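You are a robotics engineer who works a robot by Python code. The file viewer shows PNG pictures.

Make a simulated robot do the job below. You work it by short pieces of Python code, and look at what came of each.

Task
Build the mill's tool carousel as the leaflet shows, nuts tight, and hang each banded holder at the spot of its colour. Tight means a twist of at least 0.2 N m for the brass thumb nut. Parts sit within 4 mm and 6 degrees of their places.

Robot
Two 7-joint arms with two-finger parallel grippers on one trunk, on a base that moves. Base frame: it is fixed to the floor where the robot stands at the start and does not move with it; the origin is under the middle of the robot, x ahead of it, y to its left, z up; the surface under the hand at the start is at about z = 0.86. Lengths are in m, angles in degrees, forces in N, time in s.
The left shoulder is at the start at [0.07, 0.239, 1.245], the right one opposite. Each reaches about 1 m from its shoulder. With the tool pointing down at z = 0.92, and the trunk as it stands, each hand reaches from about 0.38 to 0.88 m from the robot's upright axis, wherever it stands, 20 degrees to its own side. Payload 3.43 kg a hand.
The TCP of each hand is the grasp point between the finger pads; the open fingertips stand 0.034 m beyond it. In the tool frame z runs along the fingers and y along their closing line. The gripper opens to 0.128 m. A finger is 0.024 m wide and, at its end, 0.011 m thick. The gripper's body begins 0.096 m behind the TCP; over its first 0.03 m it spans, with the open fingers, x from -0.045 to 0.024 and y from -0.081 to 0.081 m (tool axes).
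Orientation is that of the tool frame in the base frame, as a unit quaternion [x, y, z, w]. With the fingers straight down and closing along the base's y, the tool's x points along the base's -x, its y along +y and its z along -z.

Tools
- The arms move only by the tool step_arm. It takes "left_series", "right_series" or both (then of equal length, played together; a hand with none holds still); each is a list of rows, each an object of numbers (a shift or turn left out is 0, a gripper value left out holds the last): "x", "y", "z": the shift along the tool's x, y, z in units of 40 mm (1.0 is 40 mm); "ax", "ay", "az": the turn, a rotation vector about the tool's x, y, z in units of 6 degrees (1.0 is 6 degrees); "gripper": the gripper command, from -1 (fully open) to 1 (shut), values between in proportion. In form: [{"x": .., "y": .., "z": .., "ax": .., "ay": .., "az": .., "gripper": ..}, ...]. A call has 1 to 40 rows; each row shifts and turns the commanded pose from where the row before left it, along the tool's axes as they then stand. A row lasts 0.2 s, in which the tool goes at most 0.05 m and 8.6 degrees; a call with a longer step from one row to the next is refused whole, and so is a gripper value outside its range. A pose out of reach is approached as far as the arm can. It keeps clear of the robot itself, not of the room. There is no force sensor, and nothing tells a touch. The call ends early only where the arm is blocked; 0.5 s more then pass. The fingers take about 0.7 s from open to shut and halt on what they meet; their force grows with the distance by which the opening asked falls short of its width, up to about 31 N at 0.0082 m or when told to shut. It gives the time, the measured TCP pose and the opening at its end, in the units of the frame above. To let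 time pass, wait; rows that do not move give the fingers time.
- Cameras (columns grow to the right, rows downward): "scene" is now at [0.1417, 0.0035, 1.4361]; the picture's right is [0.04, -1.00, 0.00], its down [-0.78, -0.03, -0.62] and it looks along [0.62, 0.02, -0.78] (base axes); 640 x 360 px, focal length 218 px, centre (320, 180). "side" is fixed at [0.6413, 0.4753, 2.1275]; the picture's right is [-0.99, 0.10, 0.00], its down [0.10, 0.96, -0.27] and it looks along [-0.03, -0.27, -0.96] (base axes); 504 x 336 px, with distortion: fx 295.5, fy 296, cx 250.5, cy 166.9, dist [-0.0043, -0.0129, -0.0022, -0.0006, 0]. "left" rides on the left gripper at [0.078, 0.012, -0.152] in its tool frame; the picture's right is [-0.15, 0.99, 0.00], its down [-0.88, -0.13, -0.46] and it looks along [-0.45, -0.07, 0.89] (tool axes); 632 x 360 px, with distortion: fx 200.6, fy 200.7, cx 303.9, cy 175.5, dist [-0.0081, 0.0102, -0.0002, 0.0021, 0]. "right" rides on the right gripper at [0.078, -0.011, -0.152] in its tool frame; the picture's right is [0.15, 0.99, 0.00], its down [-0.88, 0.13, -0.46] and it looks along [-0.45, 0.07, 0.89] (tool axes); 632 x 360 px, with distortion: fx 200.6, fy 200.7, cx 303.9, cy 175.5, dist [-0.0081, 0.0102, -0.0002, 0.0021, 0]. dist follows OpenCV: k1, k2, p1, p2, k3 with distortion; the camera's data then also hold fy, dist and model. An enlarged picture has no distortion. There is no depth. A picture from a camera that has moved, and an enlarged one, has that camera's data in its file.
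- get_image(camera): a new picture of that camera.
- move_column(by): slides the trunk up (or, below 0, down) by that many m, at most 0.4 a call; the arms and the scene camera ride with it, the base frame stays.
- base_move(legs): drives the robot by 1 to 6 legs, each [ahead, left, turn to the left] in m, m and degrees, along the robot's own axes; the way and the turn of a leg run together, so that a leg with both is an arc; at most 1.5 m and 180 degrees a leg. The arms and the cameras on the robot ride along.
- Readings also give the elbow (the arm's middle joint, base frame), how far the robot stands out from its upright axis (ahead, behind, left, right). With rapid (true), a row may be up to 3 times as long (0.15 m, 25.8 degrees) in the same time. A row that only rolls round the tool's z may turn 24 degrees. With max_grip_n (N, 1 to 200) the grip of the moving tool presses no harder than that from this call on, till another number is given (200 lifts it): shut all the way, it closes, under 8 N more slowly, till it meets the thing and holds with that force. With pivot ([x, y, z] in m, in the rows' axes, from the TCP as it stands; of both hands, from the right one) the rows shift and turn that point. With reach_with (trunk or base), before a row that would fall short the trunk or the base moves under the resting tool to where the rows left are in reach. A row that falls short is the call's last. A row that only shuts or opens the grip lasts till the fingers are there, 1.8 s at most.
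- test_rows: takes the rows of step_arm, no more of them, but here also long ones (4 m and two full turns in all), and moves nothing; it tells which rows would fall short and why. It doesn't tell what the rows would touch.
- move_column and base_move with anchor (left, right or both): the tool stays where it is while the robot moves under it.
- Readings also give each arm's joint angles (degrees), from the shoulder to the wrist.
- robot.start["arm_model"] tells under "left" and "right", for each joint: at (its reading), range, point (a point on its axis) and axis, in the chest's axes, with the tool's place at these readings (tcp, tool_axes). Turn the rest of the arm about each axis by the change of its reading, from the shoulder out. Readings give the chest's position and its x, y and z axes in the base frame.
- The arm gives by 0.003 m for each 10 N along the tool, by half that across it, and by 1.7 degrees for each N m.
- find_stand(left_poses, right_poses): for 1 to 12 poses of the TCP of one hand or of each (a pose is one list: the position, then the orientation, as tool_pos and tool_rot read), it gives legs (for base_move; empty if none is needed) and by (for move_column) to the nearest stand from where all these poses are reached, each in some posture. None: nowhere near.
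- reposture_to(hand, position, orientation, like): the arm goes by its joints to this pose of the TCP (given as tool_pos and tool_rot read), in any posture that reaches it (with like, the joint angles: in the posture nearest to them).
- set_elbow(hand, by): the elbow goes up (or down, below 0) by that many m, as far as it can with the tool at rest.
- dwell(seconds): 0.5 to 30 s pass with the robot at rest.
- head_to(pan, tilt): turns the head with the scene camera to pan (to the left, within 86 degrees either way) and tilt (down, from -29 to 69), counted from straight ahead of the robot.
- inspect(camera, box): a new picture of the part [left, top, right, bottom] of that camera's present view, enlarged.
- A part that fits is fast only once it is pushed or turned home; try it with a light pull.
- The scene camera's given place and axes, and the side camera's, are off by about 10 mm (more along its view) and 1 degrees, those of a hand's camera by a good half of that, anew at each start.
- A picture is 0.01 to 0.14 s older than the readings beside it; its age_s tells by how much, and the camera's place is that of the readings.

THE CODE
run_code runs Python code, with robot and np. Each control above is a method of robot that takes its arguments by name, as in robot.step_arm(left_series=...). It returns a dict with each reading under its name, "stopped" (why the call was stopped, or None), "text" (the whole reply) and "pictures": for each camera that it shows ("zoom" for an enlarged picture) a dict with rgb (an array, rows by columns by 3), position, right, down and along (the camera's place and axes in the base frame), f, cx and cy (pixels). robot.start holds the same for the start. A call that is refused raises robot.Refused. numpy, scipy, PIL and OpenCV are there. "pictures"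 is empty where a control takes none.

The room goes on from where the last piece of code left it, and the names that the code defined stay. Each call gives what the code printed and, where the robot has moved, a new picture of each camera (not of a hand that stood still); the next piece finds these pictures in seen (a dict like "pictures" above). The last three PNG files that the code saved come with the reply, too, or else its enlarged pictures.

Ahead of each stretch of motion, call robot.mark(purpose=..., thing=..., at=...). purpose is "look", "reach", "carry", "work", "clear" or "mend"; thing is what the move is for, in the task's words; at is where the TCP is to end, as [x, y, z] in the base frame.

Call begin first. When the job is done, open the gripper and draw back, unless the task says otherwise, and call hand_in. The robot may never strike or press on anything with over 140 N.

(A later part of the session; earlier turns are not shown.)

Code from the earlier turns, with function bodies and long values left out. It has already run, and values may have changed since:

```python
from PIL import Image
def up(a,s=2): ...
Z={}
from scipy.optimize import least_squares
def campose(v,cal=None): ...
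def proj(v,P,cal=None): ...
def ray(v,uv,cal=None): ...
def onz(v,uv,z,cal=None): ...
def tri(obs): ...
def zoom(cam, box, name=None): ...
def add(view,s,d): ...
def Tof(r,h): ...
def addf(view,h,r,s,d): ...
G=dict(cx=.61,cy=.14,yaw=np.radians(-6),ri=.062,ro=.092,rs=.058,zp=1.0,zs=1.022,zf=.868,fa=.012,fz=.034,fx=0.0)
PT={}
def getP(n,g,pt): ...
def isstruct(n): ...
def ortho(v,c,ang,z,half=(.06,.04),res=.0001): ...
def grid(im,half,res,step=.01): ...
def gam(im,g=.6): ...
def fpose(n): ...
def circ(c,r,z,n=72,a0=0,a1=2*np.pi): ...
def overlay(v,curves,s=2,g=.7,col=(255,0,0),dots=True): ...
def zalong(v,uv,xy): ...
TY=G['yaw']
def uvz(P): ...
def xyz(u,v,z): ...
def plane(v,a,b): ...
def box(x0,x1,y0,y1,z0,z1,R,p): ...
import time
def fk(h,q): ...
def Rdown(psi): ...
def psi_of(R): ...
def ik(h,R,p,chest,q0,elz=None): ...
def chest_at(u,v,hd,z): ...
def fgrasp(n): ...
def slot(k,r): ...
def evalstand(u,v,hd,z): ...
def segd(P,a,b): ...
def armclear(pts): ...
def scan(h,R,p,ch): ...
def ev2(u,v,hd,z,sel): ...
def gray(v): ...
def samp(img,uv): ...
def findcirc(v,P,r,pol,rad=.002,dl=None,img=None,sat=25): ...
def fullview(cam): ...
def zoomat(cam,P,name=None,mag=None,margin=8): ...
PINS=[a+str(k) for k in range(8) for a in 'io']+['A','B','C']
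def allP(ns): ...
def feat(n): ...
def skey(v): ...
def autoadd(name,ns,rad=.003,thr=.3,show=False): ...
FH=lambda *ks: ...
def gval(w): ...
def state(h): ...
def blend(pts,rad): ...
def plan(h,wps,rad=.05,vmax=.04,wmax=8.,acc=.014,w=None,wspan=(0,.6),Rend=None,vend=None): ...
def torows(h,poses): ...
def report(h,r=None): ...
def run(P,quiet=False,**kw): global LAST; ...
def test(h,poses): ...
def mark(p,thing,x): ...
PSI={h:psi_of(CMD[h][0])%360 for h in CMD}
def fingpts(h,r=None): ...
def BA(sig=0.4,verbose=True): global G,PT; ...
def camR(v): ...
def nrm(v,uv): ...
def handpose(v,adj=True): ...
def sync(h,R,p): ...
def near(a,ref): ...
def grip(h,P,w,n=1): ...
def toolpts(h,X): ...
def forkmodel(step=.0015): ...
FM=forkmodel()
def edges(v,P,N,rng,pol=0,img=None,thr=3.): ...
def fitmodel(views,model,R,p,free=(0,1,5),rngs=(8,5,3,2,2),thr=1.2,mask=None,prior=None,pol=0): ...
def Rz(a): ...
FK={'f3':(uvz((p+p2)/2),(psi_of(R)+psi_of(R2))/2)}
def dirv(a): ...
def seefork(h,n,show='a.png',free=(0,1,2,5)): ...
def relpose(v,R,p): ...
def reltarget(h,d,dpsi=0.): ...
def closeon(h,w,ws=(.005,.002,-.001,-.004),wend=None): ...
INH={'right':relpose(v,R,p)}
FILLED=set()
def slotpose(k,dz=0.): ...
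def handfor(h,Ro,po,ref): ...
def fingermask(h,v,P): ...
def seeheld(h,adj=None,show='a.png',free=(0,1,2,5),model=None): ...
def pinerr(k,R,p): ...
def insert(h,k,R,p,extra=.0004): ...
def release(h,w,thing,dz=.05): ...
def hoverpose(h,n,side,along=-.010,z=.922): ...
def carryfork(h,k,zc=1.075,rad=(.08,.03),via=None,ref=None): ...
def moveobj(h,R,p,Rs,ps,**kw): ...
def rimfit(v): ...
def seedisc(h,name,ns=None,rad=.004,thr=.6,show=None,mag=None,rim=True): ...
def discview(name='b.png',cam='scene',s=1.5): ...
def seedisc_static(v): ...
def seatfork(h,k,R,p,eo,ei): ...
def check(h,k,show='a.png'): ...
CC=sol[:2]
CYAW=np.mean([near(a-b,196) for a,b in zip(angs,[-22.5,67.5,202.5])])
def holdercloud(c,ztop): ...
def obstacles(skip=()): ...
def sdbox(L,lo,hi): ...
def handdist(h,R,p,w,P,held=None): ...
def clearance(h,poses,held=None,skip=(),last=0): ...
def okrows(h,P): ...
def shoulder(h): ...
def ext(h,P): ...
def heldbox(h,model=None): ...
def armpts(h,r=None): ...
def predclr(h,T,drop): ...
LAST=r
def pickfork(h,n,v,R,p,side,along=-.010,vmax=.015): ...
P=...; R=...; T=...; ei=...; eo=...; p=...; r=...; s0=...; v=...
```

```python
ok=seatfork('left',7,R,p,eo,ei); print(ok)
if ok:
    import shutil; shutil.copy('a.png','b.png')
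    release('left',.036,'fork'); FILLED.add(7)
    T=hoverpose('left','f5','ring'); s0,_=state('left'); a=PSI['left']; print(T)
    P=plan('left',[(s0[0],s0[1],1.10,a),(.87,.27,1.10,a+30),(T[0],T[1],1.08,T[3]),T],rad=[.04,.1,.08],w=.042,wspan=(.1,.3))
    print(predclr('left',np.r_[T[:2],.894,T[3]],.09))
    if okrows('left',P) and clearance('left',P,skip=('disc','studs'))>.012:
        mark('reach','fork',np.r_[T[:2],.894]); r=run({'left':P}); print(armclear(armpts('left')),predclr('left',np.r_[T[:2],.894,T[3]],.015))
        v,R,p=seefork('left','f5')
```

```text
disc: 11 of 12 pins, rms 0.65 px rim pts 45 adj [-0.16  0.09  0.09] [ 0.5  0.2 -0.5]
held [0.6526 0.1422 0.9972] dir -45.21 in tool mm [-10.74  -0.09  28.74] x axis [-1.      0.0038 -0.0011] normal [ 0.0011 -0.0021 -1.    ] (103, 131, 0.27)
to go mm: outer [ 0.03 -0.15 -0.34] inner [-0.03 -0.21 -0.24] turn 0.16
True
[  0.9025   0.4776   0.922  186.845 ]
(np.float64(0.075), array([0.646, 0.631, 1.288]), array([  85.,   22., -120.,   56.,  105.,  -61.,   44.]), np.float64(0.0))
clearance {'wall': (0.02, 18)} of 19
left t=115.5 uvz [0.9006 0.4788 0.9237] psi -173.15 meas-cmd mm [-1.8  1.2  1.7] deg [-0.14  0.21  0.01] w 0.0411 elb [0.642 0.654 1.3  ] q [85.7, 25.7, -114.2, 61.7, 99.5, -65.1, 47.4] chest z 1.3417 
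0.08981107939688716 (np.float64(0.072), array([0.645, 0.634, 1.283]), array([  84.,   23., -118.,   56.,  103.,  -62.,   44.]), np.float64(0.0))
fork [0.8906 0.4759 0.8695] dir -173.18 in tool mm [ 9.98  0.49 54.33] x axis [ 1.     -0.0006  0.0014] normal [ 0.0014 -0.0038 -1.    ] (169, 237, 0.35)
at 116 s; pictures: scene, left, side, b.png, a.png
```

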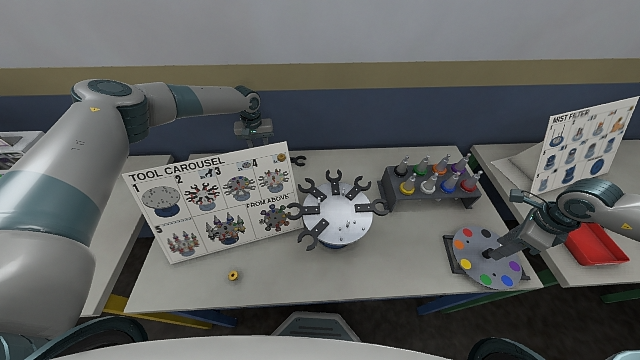

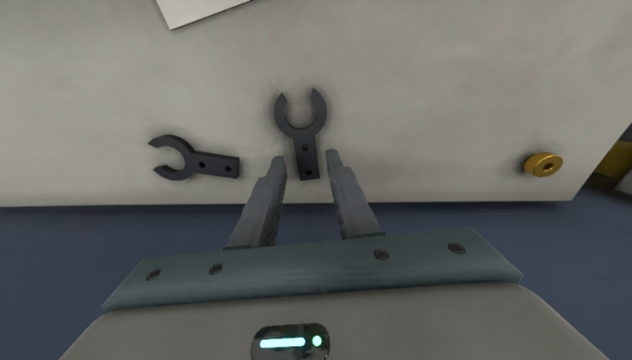

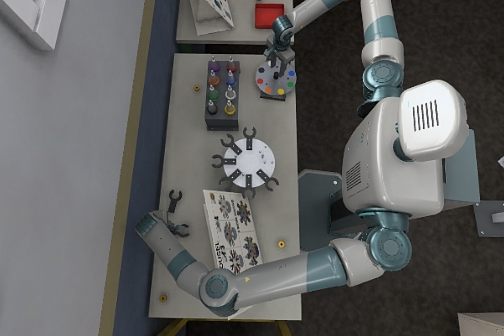

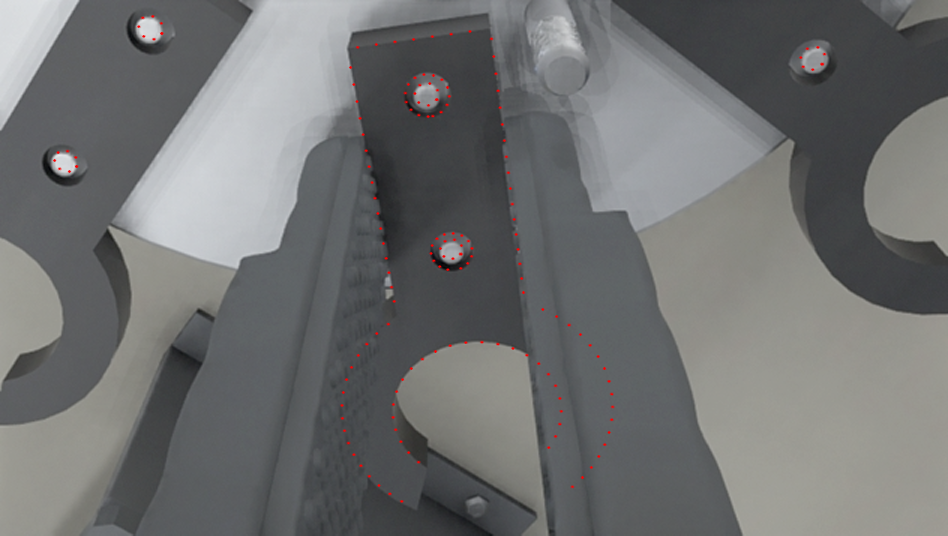

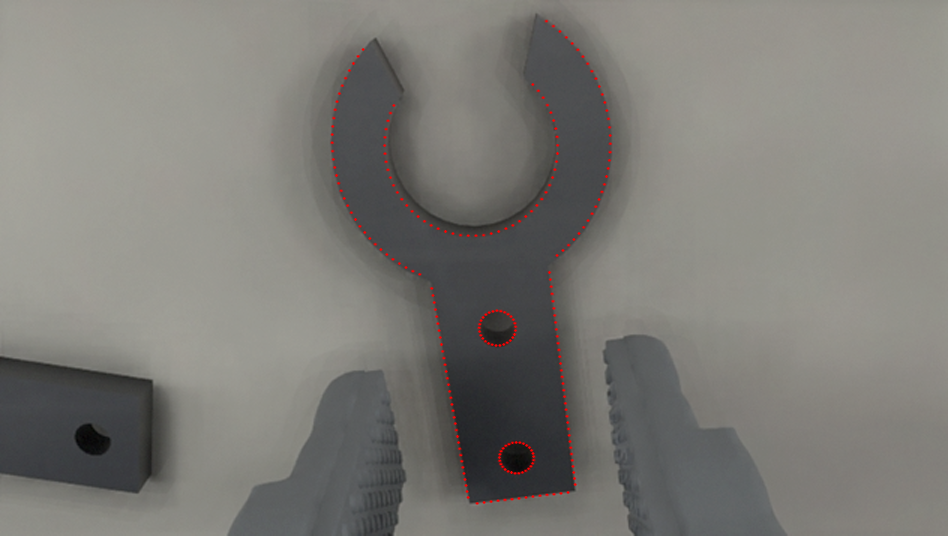

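```python
zoomat('left',FM[0]@Rz(FK['f4'][1]).T+xyz(*FK['f4'][0]),'l_f4'); R4,p4,q=fitmodel([Z['l_f4']],FM,Rz(FK['f4'][1]),xyz(*FK['f4'][0]),rngs=(10,6,3,2)); print('f4',uvz(p4),psi_of(R4),q,FK['f4'])
if pickfork('left','f5',v,R,p,'ring'):
    print('arm clearance',armclear(armpts('left')))
    T=handfor('left',*slotpose(4,.015),PSI['left']); s0,_=state('left'); a=PSI['left']
    P=plan('left',[(s0[0],s0[1],1.08,a),(.87,.25,1.085,a-2),(T[0],T[1],1.08,T[3]),T],rad=[.12,.08,.03],vmax=.035,vend=.008)
    if okrows('left',P) and clearance('left',P,held=heldbox('left'),last=4)>.015:
        mark('carry','fork',T-[0,0,.015,0]); r=run({'left':P}); v,R,p,eo,ei=check('left',4)
```

```text
f4 [0.9099 0.3564 0.8676] -100.51973296040796 (97, 165, 0.6) (array([0.9109, 0.3576, 0.8676]), np.float64(-100.53218855299527))
left t=116.7 uvz [0.9007 0.4773 0.895 ] psi -173.15 meas-cmd mm [ 0.2  0.2 -0.7] deg [-0.14  0.21  0.04] w 0.0411 elb [0.644 0.649 1.279] q [82.8, 24.7, -113.7, 59.1, 98.7, -63.6, 46.3] chest z 1.3417 
fork [0.8919 0.4763 0.8689] dir -172.92 in tool mm [ 9.67  0.2  26.66] x axis [ 1.     -0.0041  0.0034] normal [ 0.0034 -0.0022 -1.    ] (160, 225, 0.37)
width 0.0229
held [0.8929 0.4755 0.8693] dir -172.82 in tool mm [ 9.95 -0.13 26.86] x axis [ 1.     -0.007   0.0034] normal [ 0.0034 -0.0022 -1.    ] (118, 165, 0.5)
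arm clearance 0.06938677155904283
clearance {'studs': (0.024, 20), 'wall': (0.021, 2)} of 25
left t=124.0 uvz [0.5057 0.207  1.0376] psi 179.52 meas-cmd mm [-0.1 -0.1 -1.1] deg [ 0.    0.   -0.04] w 0.0229 elb [0.651 0.477 1.424] q [102.4, 1.4, -113.4, 122.8, 88.1, -64.0, 124.6] chest z 1.3432 
disc: 6 of 11 pins, rms 0.50 px rim pts 35 adj [-0.3   0.01  0.04] [-0.1  1.4 -0.5]
held [0.4967 0.2074 1.0107] dir 179.44 in tool mm [10.09  0.08 25.64] x axis [ 0.9996  0.0008 -0.0291] normal [-0.0291 -0.0021 -0.9996] (157, 193, 0.32)
to go mm: outer [ -0.83  -0.27 -13.84] inner [ -0.82  -0.01 -12.94] turn 0.51
at 124 s; pictures: scene, left, side, a.png
```

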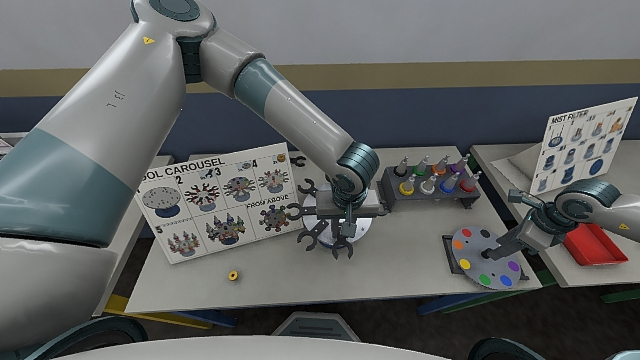

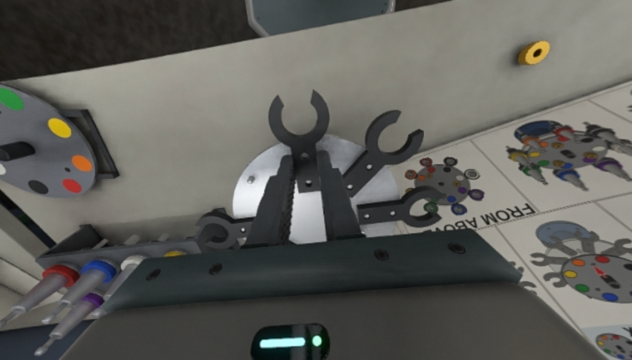

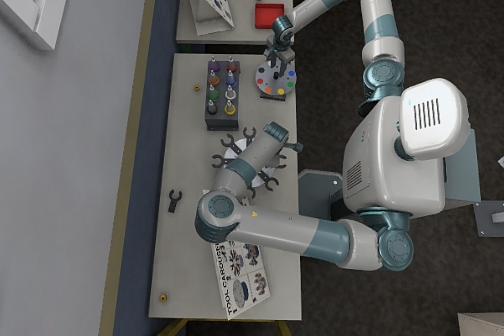

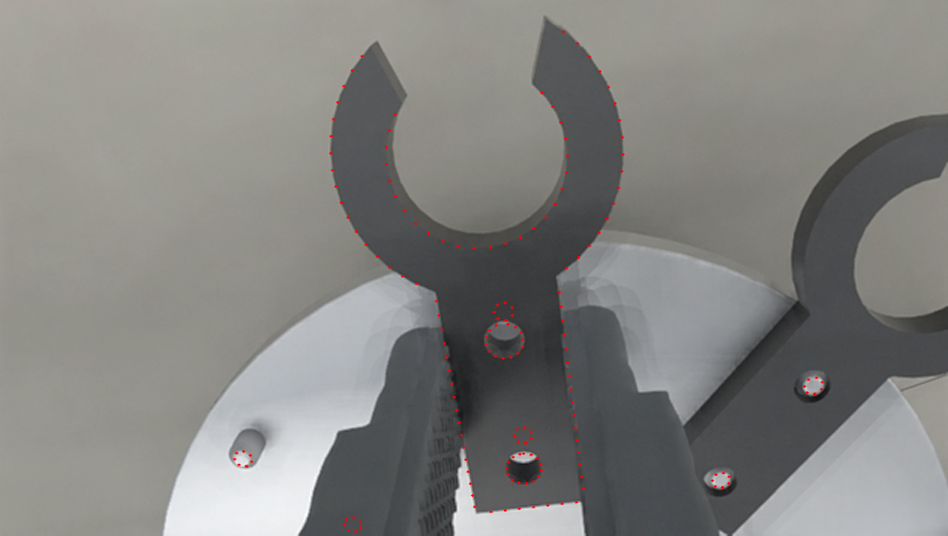

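```python
ok=seatfork('left',4,R,p,eo,ei); print(ok)
if ok:
    shutil.copy('a.png','b.png')
    release('left',.036,'fork'); FILLED.add(4)
    o,a=FK['f4']; o=o+[-.0005,-.0006,0]; T=np.r_[o[:2]-.0075*dirv(a),.918,near(a-90,PSI['left'])]; s0,_=state('left'); a=PSI['left']; print(T)
    P=plan('left',[(s0[0],s0[1],1.10,a),(.80,.25,1.10,a-6),(T[0],T[1],1.06,T[3]),T],rad=[.04,.1,.07],w=.075,wspan=(.1,.4),vend=.008)
    print(predclr('left',np.r_[T[:2],.894,T[3]],.15))
    if okrows('left',P) and clearance('left',P,skip=('disc','studs'))>.008:
        mark('reach','fork',np.r_[T[:2],.894]); r=run({'left':P}); print(armclear(armpts('left')),predclr('left',np.r_[T[:2],.894,T[3]],.015))
        v,R,p=seefork('left','f4')
```

```text
disc: 4 of 10 pins, rms 0.16 px rim pts 31 adj [-0.46  0.01  0.04] [ 0.5  1.3 -1.9]
held [0.4959 0.2072 0.9986] dir 180.00 in tool mm [10.14  0.1  25.66] x axis [ 0.9996  0.0007 -0.0271] normal [-0.0271 -0.0021 -0.9996] (159, 191, 0.34)
to go mm: outer [ 0.02 -0.1  -1.71] inner [ 0.03 -0.12 -0.98] turn -0.04
True
[  0.9117   0.3644   0.918  169.4678]
(np.float64(0.052), array([0.653, 0.538, 1.262]), array([  81.,   10., -114.,   45.,  102.,  -66.,   29.]), np.float64(0.0))
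clearance {'leaf': (0.044, 9), 'wall': (0.01, 16)} of 20
left t=130.5 uvz [0.9124 0.3637 0.9165] psi 169.36 meas-cmd mm [ 0.7 -0.7 -1.5] deg [ 0.57 -0.02 -0.1 ] w 0.0753 elb [0.658 0.557 1.281] q [83.4, 11.9, -112.9, 50.0, 100.6, -67.4, 32.6] chest z 1.34 
0.07048479446634882 (np.float64(0.053), array([0.654, 0.538, 1.263]), array([  81.,   10., -115.,   45.,  103.,  -65.,   29.]), np.float64(0.0))
fork [0.9109 0.358  0.8679] dir -100.55 in tool mm [ 1.39 -6.9  48.44] x axis [-0.001  -1.     -0.0079] normal [-0.0002  0.0079 -1.    ] (125, 196, 0.32)
at 131 s; pictures: scene, left, side, b.png, a.png
```

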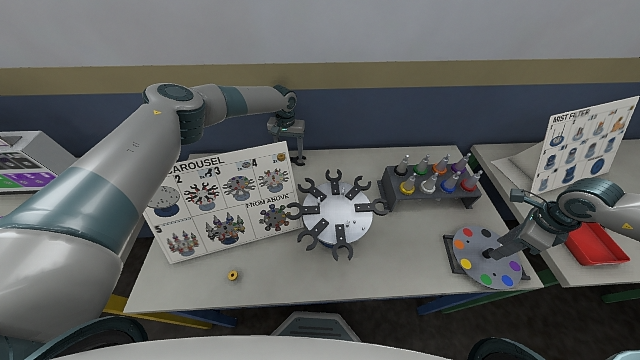

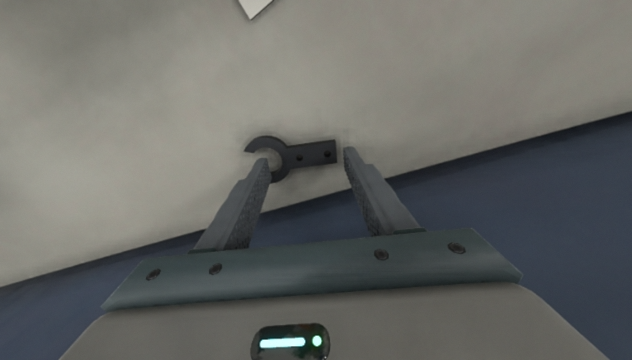

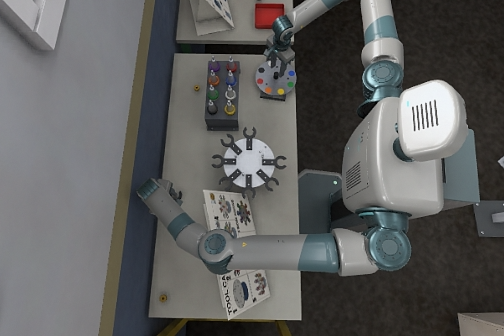

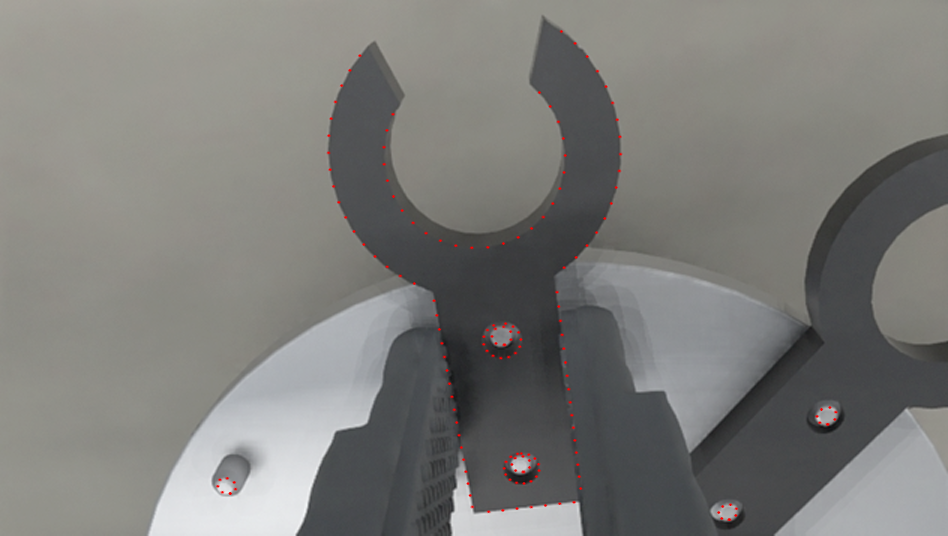

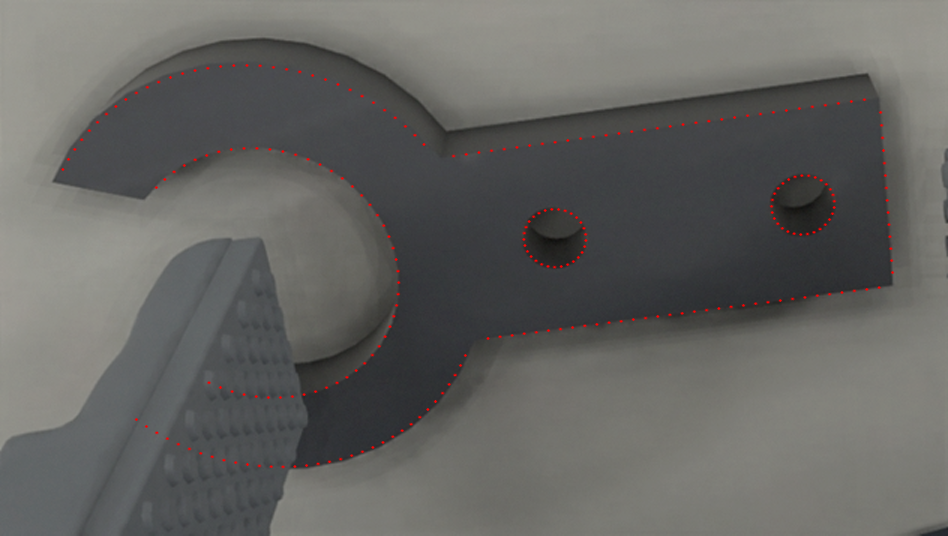

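```python
def lengthwise(v,R,p,zt):
    sync('left',*handpose(v)); a=psi_of(R); o=uvz(p)
    return plan('left',[np.r_[o[:2]-.0077*dirv(a),o[2]+zt,near(a-90,PSI['left'])]],vmax=.01,acc=.006)
run({'left':lengthwise(v,R,p,.0375)},quiet=True); v,R,p=seefork('left','f4',show=None); Rl,pl=relpose(v,R,p)
if abs(pl[0])<.002:
    run({'left':lengthwise(v,R,p,.0265)}); v,R,p=seefork('left','f4',show='b.png'); Rl,pl=relpose(v,R,p)
    if abs(pl[0])<.003 and .0245<pl[2]<.0283:
        r=run({'left':closeon('left',.0642,ws=(.006,.002,-.002))}); INH['left']=(Rl,pl); v,R,p=seeheld('left')
        Image.fromarray(overlay(v,[FM[0]@R.T+p],s=1.5)).save('a.png')
```

```text
fork [0.9109 0.3573 0.8687] dir -100.64 in tool mm [-0.12 -7.64 37.01] x axis [ 0.0001 -1.     -0.0014] normal [ 0.0009  0.0014 -1.    ] (112, 198, 0.46)
left t=132.8 uvz [0.9124 0.3674 0.8953] psi 169.48 meas-cmd mm [0.  2.5 0.1] deg [-0.45  0.13  0.12] w 0.0753 elb [0.655 0.551 1.264] q [81.2, 11.8, -112.1, 48.0, 100.2, -66.1, 31.0] chest z 1.34 
fork [0.9107 0.3572 0.8682] dir -100.45 in tool mm [ 0.24 -8.73 27.06] x axis [-0.0006 -1.      0.0085] normal [-0.0004 -0.0085 -1.    ] (100, 180, 0.49)
left t=134.0 uvz [0.9127 0.3674 0.8949] psi 169.36 meas-cmd mm [ 0.3  2.5 -0.3] deg [-0.34  0.24  0.  ] w 0.0641 elb [0.656 0.551 1.265] q [81.1, 11.6, -112.0, 47.5, 100.3, -66.4, 30.7] chest z 1.34 
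held [0.9108 0.3587 0.868 ] dir -100.29 in tool mm [ 0.47 -7.72 25.68] x axis [-0.0048 -1.      0.0085] normal [-0.0004 -0.0085 -1.    ] (101, 158, 0.51)
at 134 s; pictures: scene, left, side, b.png, a.png
```

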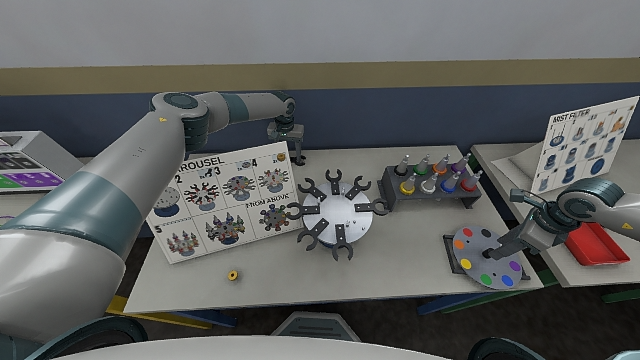

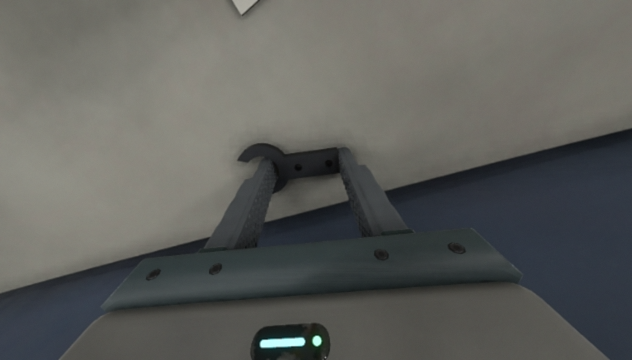

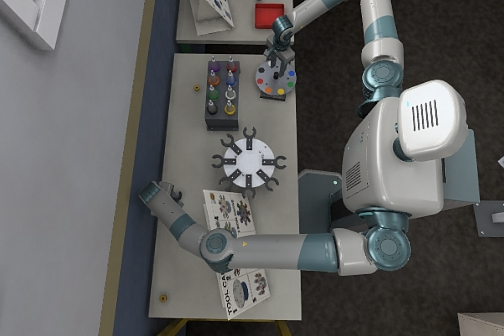

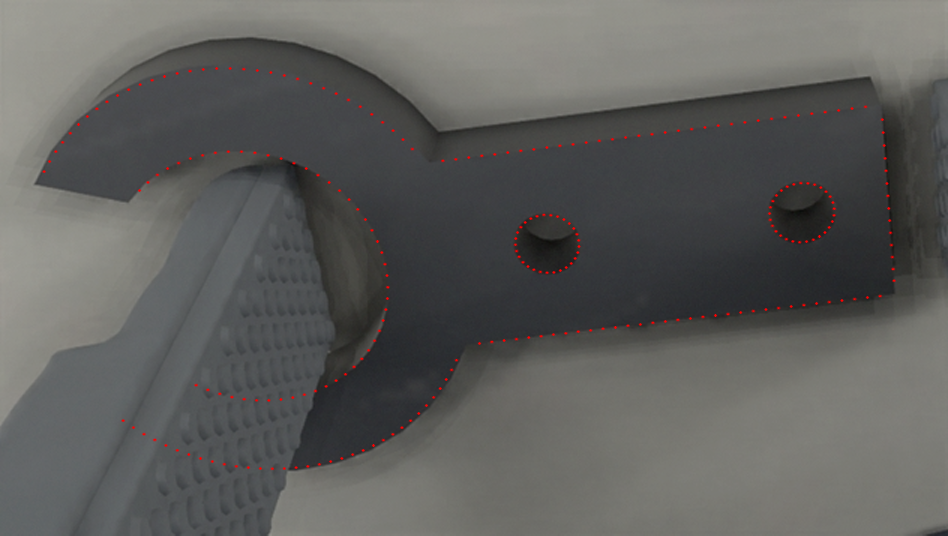

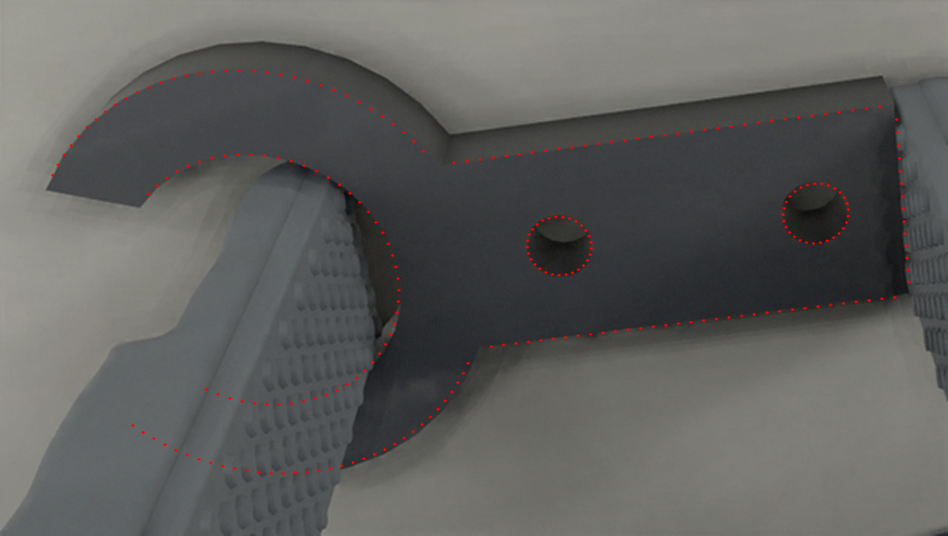

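```python
T=handfor('left',*slotpose(5,.016),PSI['left']); s0,_=state('left'); a=PSI['left']; print(T)
P=plan('left',[(s0[0]-.004,s0[1],1.08,a),(.80,.23,1.09,a-10),(T[0],T[1],1.085,T[3]),T],rad=[.10,.08,.03],vmax=.035,vend=.008)
if okrows('left',P) and clearance('left',P,held=heldbox('left'),last=4)>.008:
    mark('carry','fork',T-[0,0,.016,0]); r=run({'left':P}); v,R,p,eo,ei=check('left',5)
```

```text
[  0.5286   0.1473   1.0386 134.6828]
clearance {'studs': (0.031, 16), 'wall': (0.01, 0)} of 22
left t=139.0 uvz [0.528  0.1483 1.0407] psi 134.62 meas-cmd mm [-0.5  1.1  2.1] deg [-0.51 -0.07 -0.06] w 0.064 elb [0.645 0.443 1.406] q [99.7, -3.1, -109.6, 111.9, 91.4, -67.5, 73.6] chest z 1.3437 
disc: 14 of 14 pins, rms 0.25 px rim pts 49 adj [0.01 0.05 0.04] [ 0.7  0.5 -1.2]
held [0.5234 0.1429 1.0133] dir -135.63 in tool mm [ 0.23 -7.49 26.04] x axis [ 0.0045 -0.9996 -0.0261] normal [-0.0004  0.0261 -0.9997] (132, 182, 0.31)
to go mm: outer [ -0.62  -0.71 -16.44] inner [ -0.83  -0.48 -15.51] turn 0.58
at 139 s; pictures: scene, left, side, a.png
```

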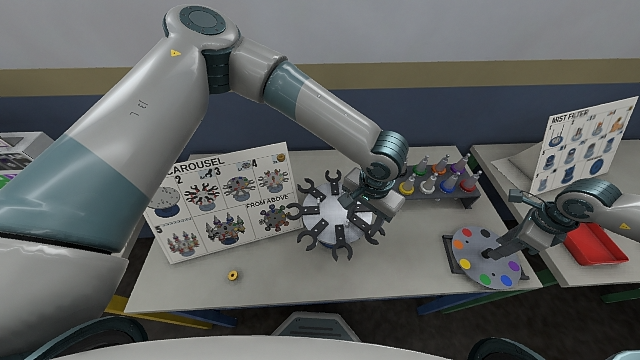

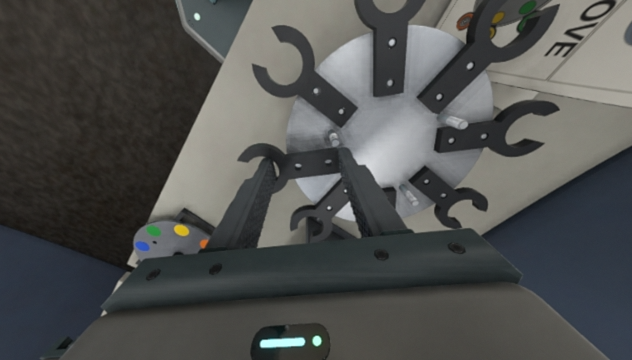

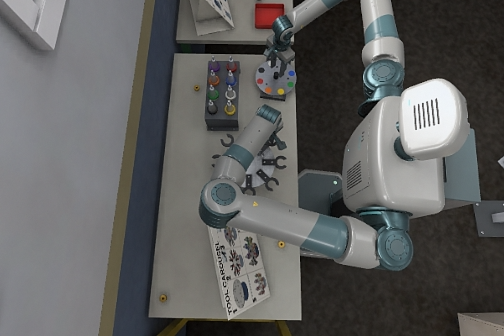

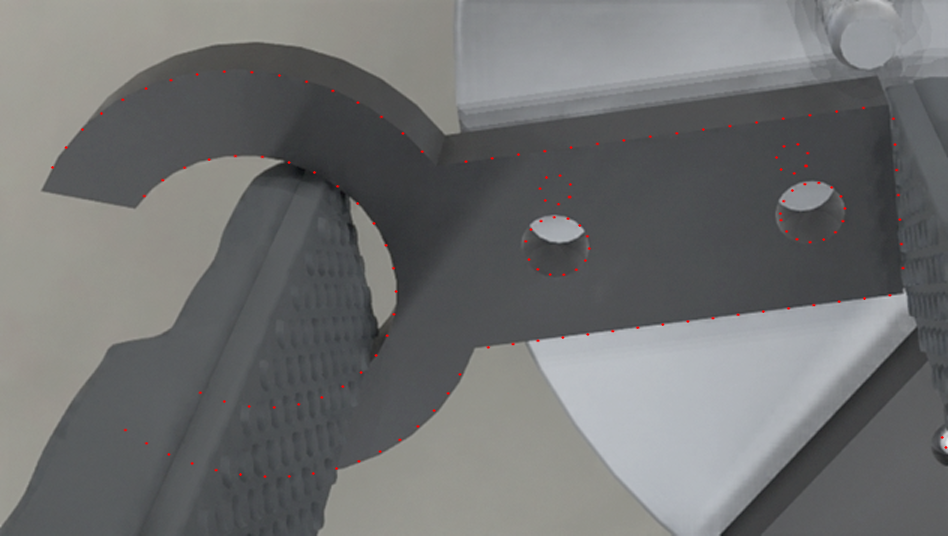

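```python
ok=seatfork('left',5,R,p,eo,ei); print(ok)
```

```text
disc: 12 of 14 pins, rms 0.33 px rim pts 49 adj [0.01 0.07 0.03] [ 0.9 -0.1 -1.4]
held [0.5225 0.143  1.008 ] dir -135.13 in tool mm [ 0.25 -7.48 26.  ] x axis [ 0.0051 -0.9996 -0.0285] normal [-0.0004  0.0285 -0.9996] (126, 176, 0.3)
to go mm: outer [  0.21  -0.81 -11.08] inner [  0.19  -0.77 -10.06] turn 0.08
disc: 14 of 14 pins, rms 0.31 px rim pts 50 adj [ 0.04  0.03 -0.01] [ 1.4  0.5 -0.9]
held [0.5227 0.1421 0.9976] dir -134.60 in tool mm [ 0.26 -7.5  26.01] x axis [ 0.004  -0.9997 -0.0253] normal [-0.0004  0.0253 -0.9997] (111, 172, 0.39)
to go mm: outer [ 0.06  0.09 -0.72] inner [ 0.23 -0.06  0.18] turn -0.45
True
at 141 s; pictures: scene, left, side, a.png
```

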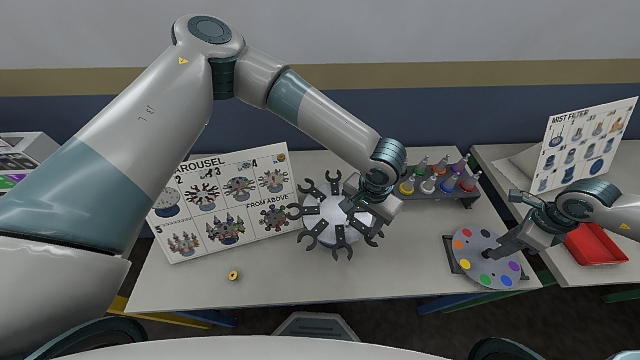

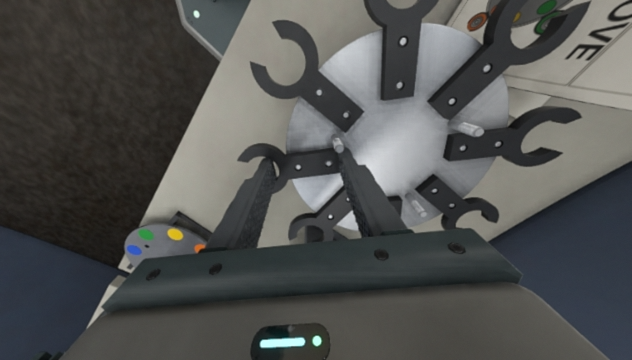

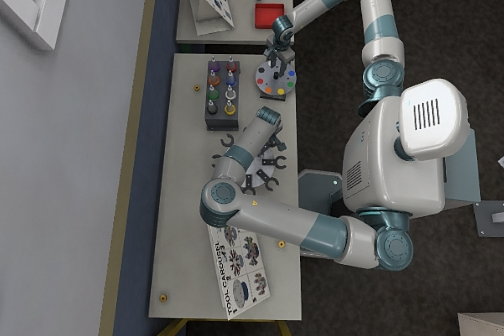

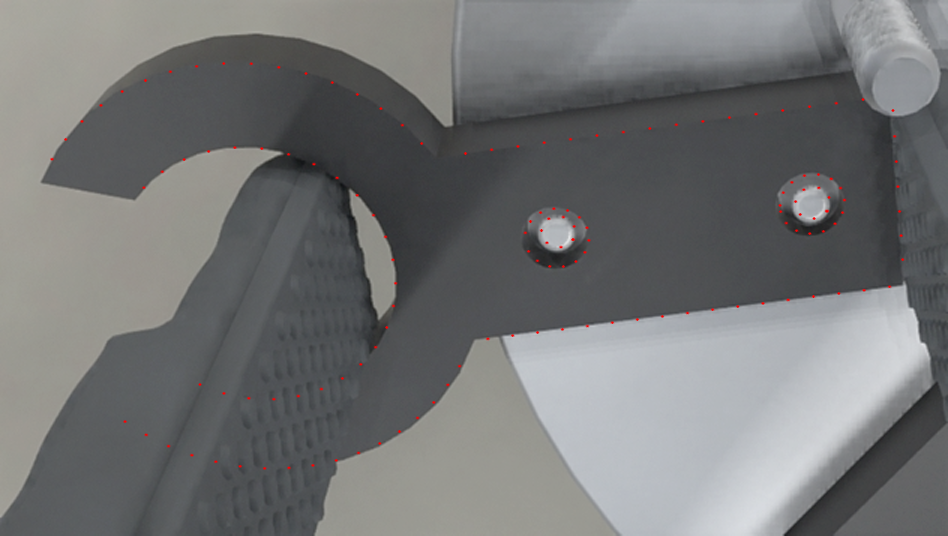

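```python
release('left',.075,'fork'); FILLED.add(5)
n2=uvz(PT['n2']); s0,_=state('left'); a=PSI['left']; T=np.r_[n2[:2],.935,180.]; print(T)
P=plan('left',[(s0[0],s0[1],1.11,a),(.70,.20,1.17,a+15),(.87,.45,1.17,170),(T[0]-.004,T[1],1.08,T[3]),T],rad=[.03,.1,.12,.08],w=.044,wspan=(.15,.4),vend=.008)
print(ext('left',P).round(3)); print(predclr('left',np.r_[T[:2],.896,T[3]],.14))
if okrows('left',P) and clearance('left',P,skip=('disc','studs'))>.004:
    mark('clear','fork',T); r=run({'left':P}); print(armclear(armpts('left')),predclr('left',np.r_[T[:2],.896,T[3]],.022))
    discview('a.png',s=2); discview('b.png',cam='side',s=2)
```

```text
[  0.9161   0.7339   0.935  180.    ]
[0.497 0.494 0.491 0.499 0.514 0.532 0.549 0.563 0.574 0.582 0.589 0.596 0.607 0.617 0.627 0.636 0.644 0.652 0.658 0.666 0.677 0.689 0.701 0.712 0.719 0.725
 0.729 0.732 0.734]
(np.float64(0.056), array([0.601, 0.735, 1.254]), array([  77.,   37., -104.,   39.,  101.,  -68.,    6.]), np.float64(0.0))
clearance {'leaf': (0.033, 10), 'wall': (0.006, 28)} of 29
left t=148.6 uvz [0.9139 0.7361 0.9339] psi -179.91 meas-cmd mm [-2.2  2.2 -1.1] deg [-0.12  0.11  0.09] w 0.0446 elb [0.596 0.76  1.291] q [83.3, 41.2, -111.1, 47.3, 104.4, -67.9, 10.1] chest z 1.3427 
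0.09382102056238395 (np.float64(0.071), array([0.607, 0.735, 1.269]), array([  80.,   37., -116.,   40.,  110.,  -64.,    6.]), np.float64(0.0))
slot 0 off mm [ 0.2 -0.5] turn 0.0 (190, 248, 0.33)
slot 1 off mm [-0.2  0.1] turn -0.0 (214, 249, 0.29)
slot 2 off mm [-0.3  0.4] turn 0.4 (225, 253, 0.18)
slot 3 off mm [0.1 0.5] turn 0.4 (229, 250, 0.23)
slot 4 off mm [-0.1 -0.2] turn 0.1 (167, 246, 0.39)
slot 5 off mm [0.5 0. ] turn 1.1 (235, 253, 0.23)
slot 6 off mm [-0.   0.1] turn -0.1 (230, 254, 0.19)
slot 7 off mm [-0.1 -0. ] turn -0.1 (216, 252, 0.33)
slot 0 off mm [-0.3 -0.3] turn -0.1 (222, 255, 0.23)
slot 1 off mm [-0.2  0.2] turn -0.1 (219, 244, 0.13)
slot 2 off mm [-0.2  0.3] turn 0.4 (203, 254, 0.18)
slot 3 off mm [0.1 0.4] turn 0.7 (222, 241, 0.19)
slot 4 off mm [-0.5 -0.2] turn 0.1 (222, 254, 0.27)
slot 5 off mm [0.2 0.2] turn 1.1 (235, 253, 0.24)
slot 6 off mm [-0.1  0.3] turn -0.1 (244, 255, 0.23)
slot 7 off mm [-0.3  0.2] turn -0.1 (223, 255, 0.29)
at 149 s; pictures: scene, left, side, a.png, b.png
```

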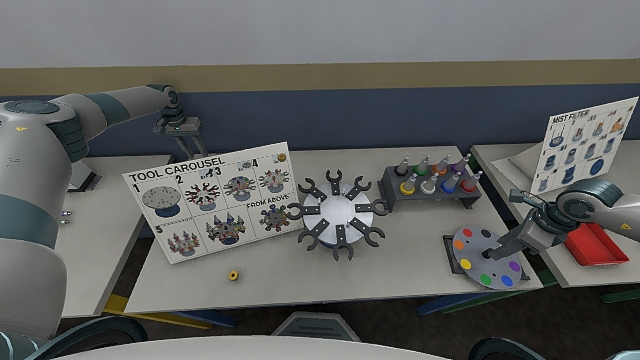

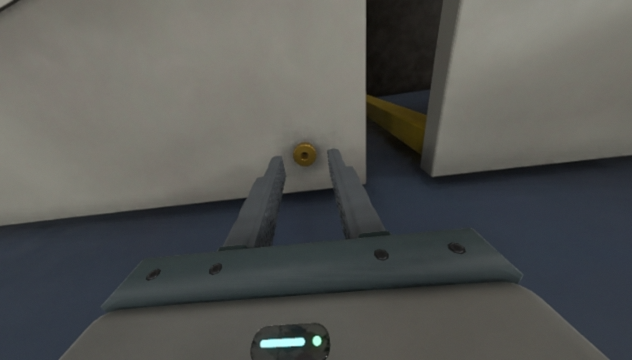

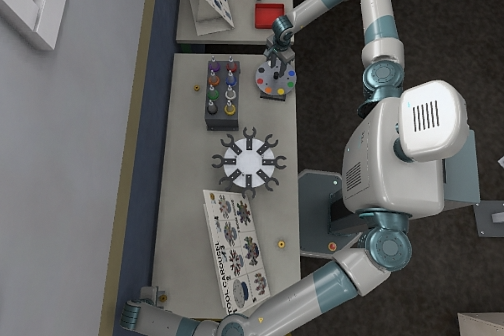

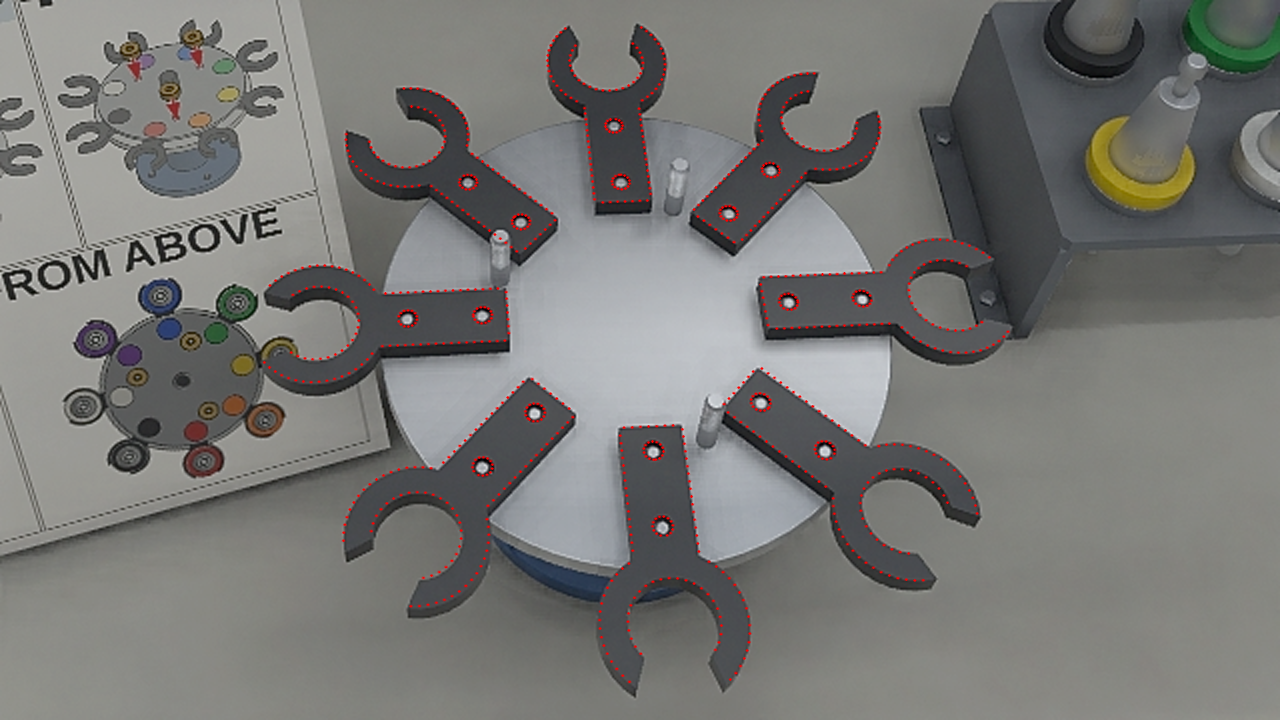

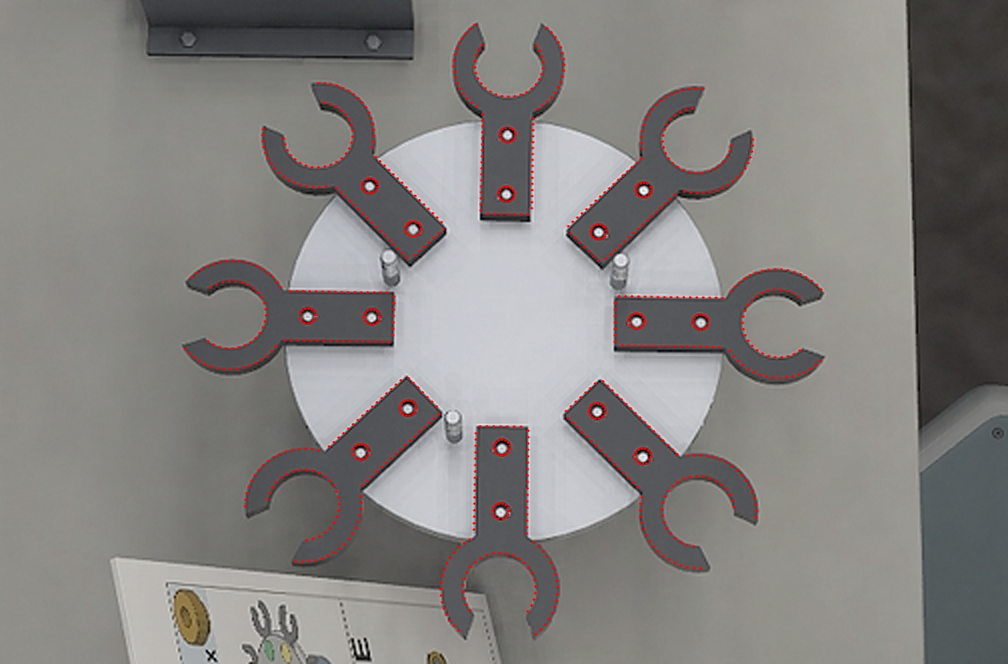

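```python
t0=time.time(); BA(); print(time.time()-t0); DC=uvz(np.array([G['cx'],G['cy'],G['zp']])); print(DC,np.degrees(G['yaw']-TY))
zc=PT['hGB'][2]; Cc=xyz(CC[0],CC[1],zc)
v=zoomat('right',circ(Cc,.1,zc),'r_cov3',margin=3)
Image.fromarray(grid(ortho(v,Cc,np.radians(CYAW)+TY,zc,half=(.11,.11),res=.0002),(.11,.11),.0002,step=.02)).save('a.png')
Image.fromarray(up(v['rgb'],1.5)).save('b.png')
```

```text
scene [-0.88  0.25 -0.75] [ 12.79  -4.37 -22.85] sd [0.06 0.07 0.07] [0.81 0.86 1.09]
side [0.14 0.03 0.28] [ 3.05 -1.79  4.66] sd [0.06 0.07 0.06] [1.44 1.23 1.44]
left [ 0.04 -0.55 -0.63] [ 0.03 -2.67 -2.55] sd [0.04 0.05 0.06] [0.25 0.42 0.83]
right [ 0.02 -0.15  0.21] [1.69 3.54 0.33] sd [0.08 0.07 0.07] [0.26 0.48 0.85]
cx=0.6080(0.3) cy=0.1332(0.3) yaw=-0.1242(1.1) ri=0.0619(0.1) ro=0.0918(0.1) rs=0.0578(0.1) zp=0.9977(0.9) zs=1.0218(0.9) zf=0.8695(1.0) fa=0.0115(0.1) fz=0.0341(0.5) fx=0.0002(0.3) fw=0.0009(0.2)
l_disc:0.38 r_disc:0.37 fing:0.60
7.472774267196655
[0.5869 0.2071 0.9977] -0.03268480340040322
at 149 s; pictures: a.png, b.png
```

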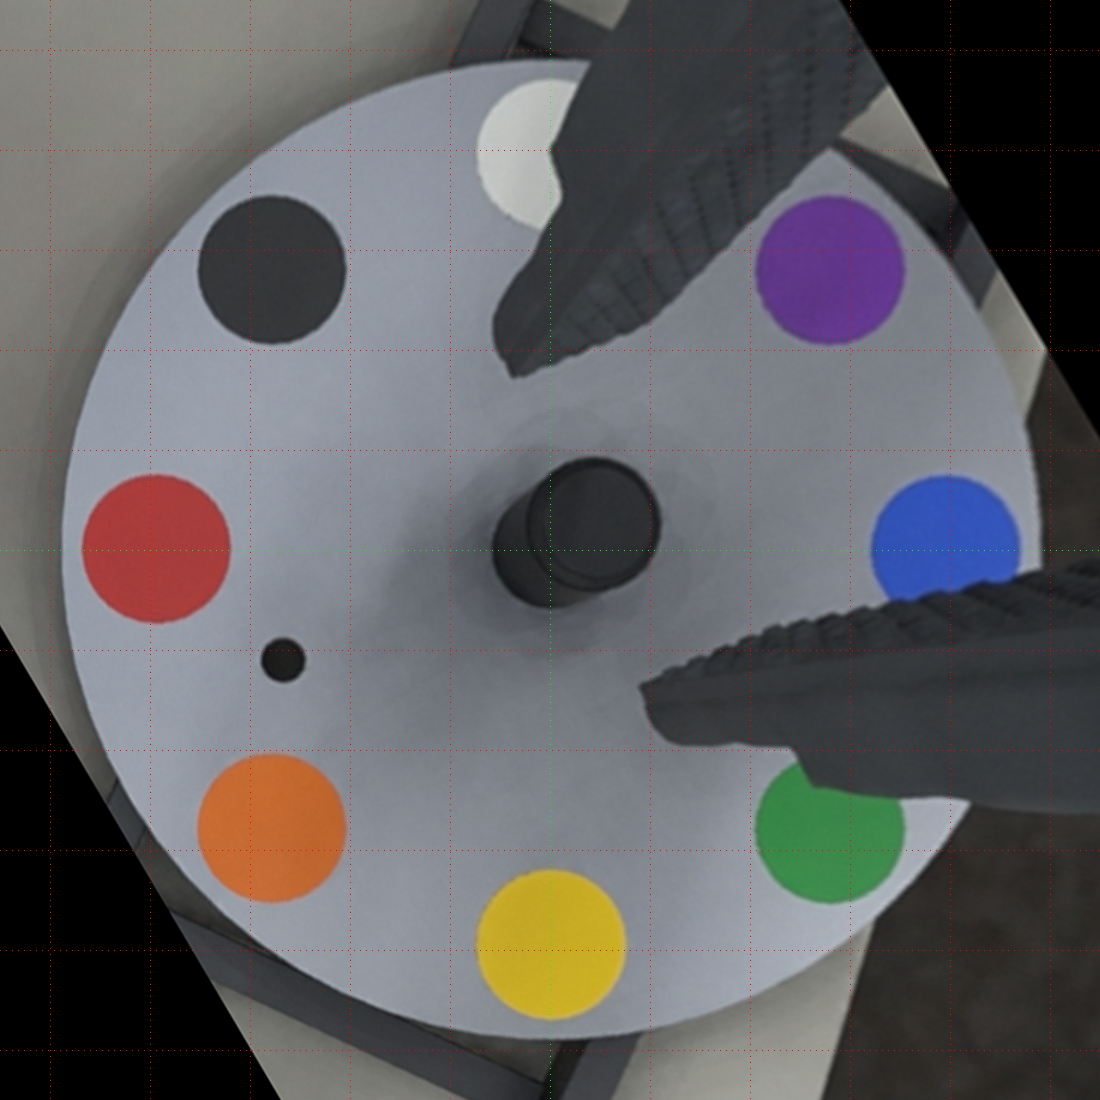

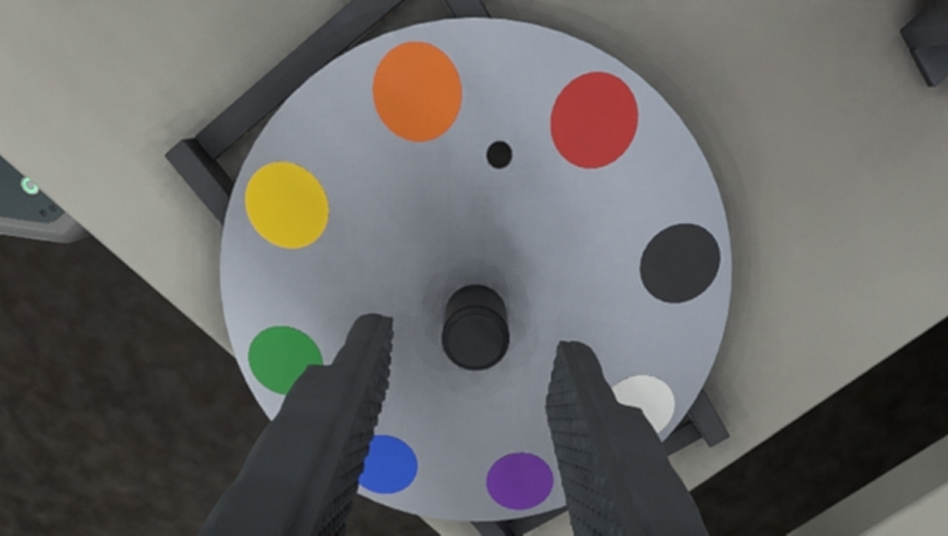

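```python
HPOS={n:PT['t'+n].copy() for n in 'YWBRKGOP'}
vs=zoomat('scene',circ((G['cx'],G['cy']),.155,G['zp']),'s_all',margin=2); vd_=zoomat('side',circ((G['cx'],G['cy']),.155,G['zp']),'d_all',margin=2)
for v in (vs,vd_):
    got=[(n,)+findcirc(v,getP(n,G,PT),*feat(n),.003) for n in PINS]; got=[g for g in got if g[2]>.7]; P_=allP([g[0] for g in got]); UV=proj(v,np.array([g[1] for g in got]))
    def res(x): v['adj']=x; return np.r_[(proj(v,P_)-UV).ravel()/.3,x[:3]/np.radians(.1),x[3:]/.001]
    s=least_squares(res,np.zeros(6),x_scale=.001,loss='soft_l1'); print(len(got),np.std(res(s.x)[:-6])*.3)
FPOSE={}
for k in range(8):
    Rs,ps=slotpose(k); R,p,q=fitmodel([vs,vd_],FM,Rs,ps,rngs=(4,3,2)); FPOSE[k]=(R,p); print(k,(Rs.T@(p-ps)*1e3).round(2)[:2],round((psi_of(R)-psi_of(Rs)+180)%360-180,2),q,end=' | ')
def circles(cs):
    P=[];N=[]
    for c,r_,n,z in cs:
        t=np.linspace(0,2*np.pi,n,endpoint=False); nn=np.c_[np.cos(t),np.sin(t),0*t]; P.append(np.r_[c,z]+r_*nn); N.append(nn)
    return np.vstack(P),np.vstack(N)
CM=circles([((0,0),.098,120,0)]+[(.079*dirv(45*k),.015,30,0) for k in range(8)]+[(.058*dirv(a),.0045,20,0) for a in (-22.5,67.5,202.5)])
v=Z['r_cov3']; R,p,q=fitmodel([v],CM,Rz(CYAW),Cc,free=(0,1,2,5),rngs=(6,4,2,2),mask=lambda v,P:fingermask('right',v,P),thr=2); print('\ncover',uvz(p),psi_of(R),q)
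sync('right',*handpose(v)); o=uvz(p); T=np.r_[o[:2],o[2]+.0375,near(psi_of(R)+202.5,PSI['right'])]; print(T,state('right'))
mark('reach','cover disc',T)
Rcov,pcov=R,p
r=run({'right':plan('right',[T],vmax=.02,acc=.008)})
def seemodel(h,model,R,p,free=(0,1,2,5),rngs=(8,5,3,2,2),thr=2,show='a.png',adj=None,margin=3,s=1.5):
    v=zoomat(h,model[0]@R.T+p,'tmp',margin=margin)
    if adj is not None: v['adj']=adj
    R,p,q=fitmodel([v],model,R,p,free=free,rngs=rngs,mask=lambda v,P:fingermask(h,v,P),thr=thr); Rl,pl=relpose(v,R,p)
    print('seen',uvz(p).round(4),'dir %.2f'%psi_of(R),'in tool mm',(pl*1e3).round(2),'normal',Rl[:,2].round(4),q)
    if show: Image.fromarray(overlay(v,[model[0]@R.T+p],s=s)).save(show)
    return v,R,p
v,R,p=seemodel('right',CM,Rcov,pcov); Rl,pl=relpose(v,R,p)
if np.abs(pl[:2]).max()<.0025:
    r=run({'right':closeon('right',.024,ws=(.016,.008,.003,-.001))})
    v,R,p=seemodel('right',CM,R,p); INH['right']=relpose(v,R,p)
```

```text
19 0.16185320041110265
19 0.15577370267819343
0 [-0.23 -0.34] -0.04 (411, 504, 0.28) | 1 [-0.37  0.18] -0.07 (430, 491, 0.2) | 2 [-0.38  0.36] 0.44 (431, 509, 0.2) | 3 [-0.04  0.48] 0.52 (450, 492, 0.18) | 4 [-0.47 -0.22] 0.12 (410, 501, 0.31) | 5 [0.17 0.08] 1.13 (475, 507, 0.22) | 6 [-0.29  0.22] -0.1 (477, 510, 0.22) | 7 [-0.44  0.14] -0.07 (439, 505, 0.27) | 
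cover [ 0.4672 -0.2529  0.878 ] -163.34600691640065 (311, 317, 0.13)
[ 0.4672 -0.2529  0.9155 39.154 ] (array([ 0.4661, -0.2525,  0.9641]), np.float64(39.13558470476033))
right t=150.1 uvz [ 0.4662 -0.2519  0.9174] psi 39.24 meas-cmd mm [-1.   1.   1.9] deg [ 0.26 -0.02  0.09] w 0.0501 elb [ 0.19  -0.367  1.316] q [64.3, 87.0, -95.8, 117.2, -106.8, 62.6, -10.7] chest z 1.3427 
seen [ 0.4674 -0.2531  0.8782] dir -163.32 in tool mm [ 0.05  0.32 38.67] normal [ 0.0047 -0.0033 -1.    ] (296, 320, 0.15)
right t=151.9 uvz [ 0.4675 -0.2519  0.917 ] psi 39.24 meas-cmd mm [0.3 1.  1.5] deg [-0.04  0.11  0.09] w 0.0236 elb [ 0.187 -0.367  1.317] q [64.3, 86.8, -95.7, 117.2, -107.1, 63.1, -10.3] chest z 1.3427 
seen [ 0.4658 -0.2523  0.8775] dir -163.38 in tool mm [-0.57  0.03 38.44] normal [-0.0013  0.0006 -1.    ] (298, 308, 0.15)
at 152 s; pictures: scene, right, side, a.png
```

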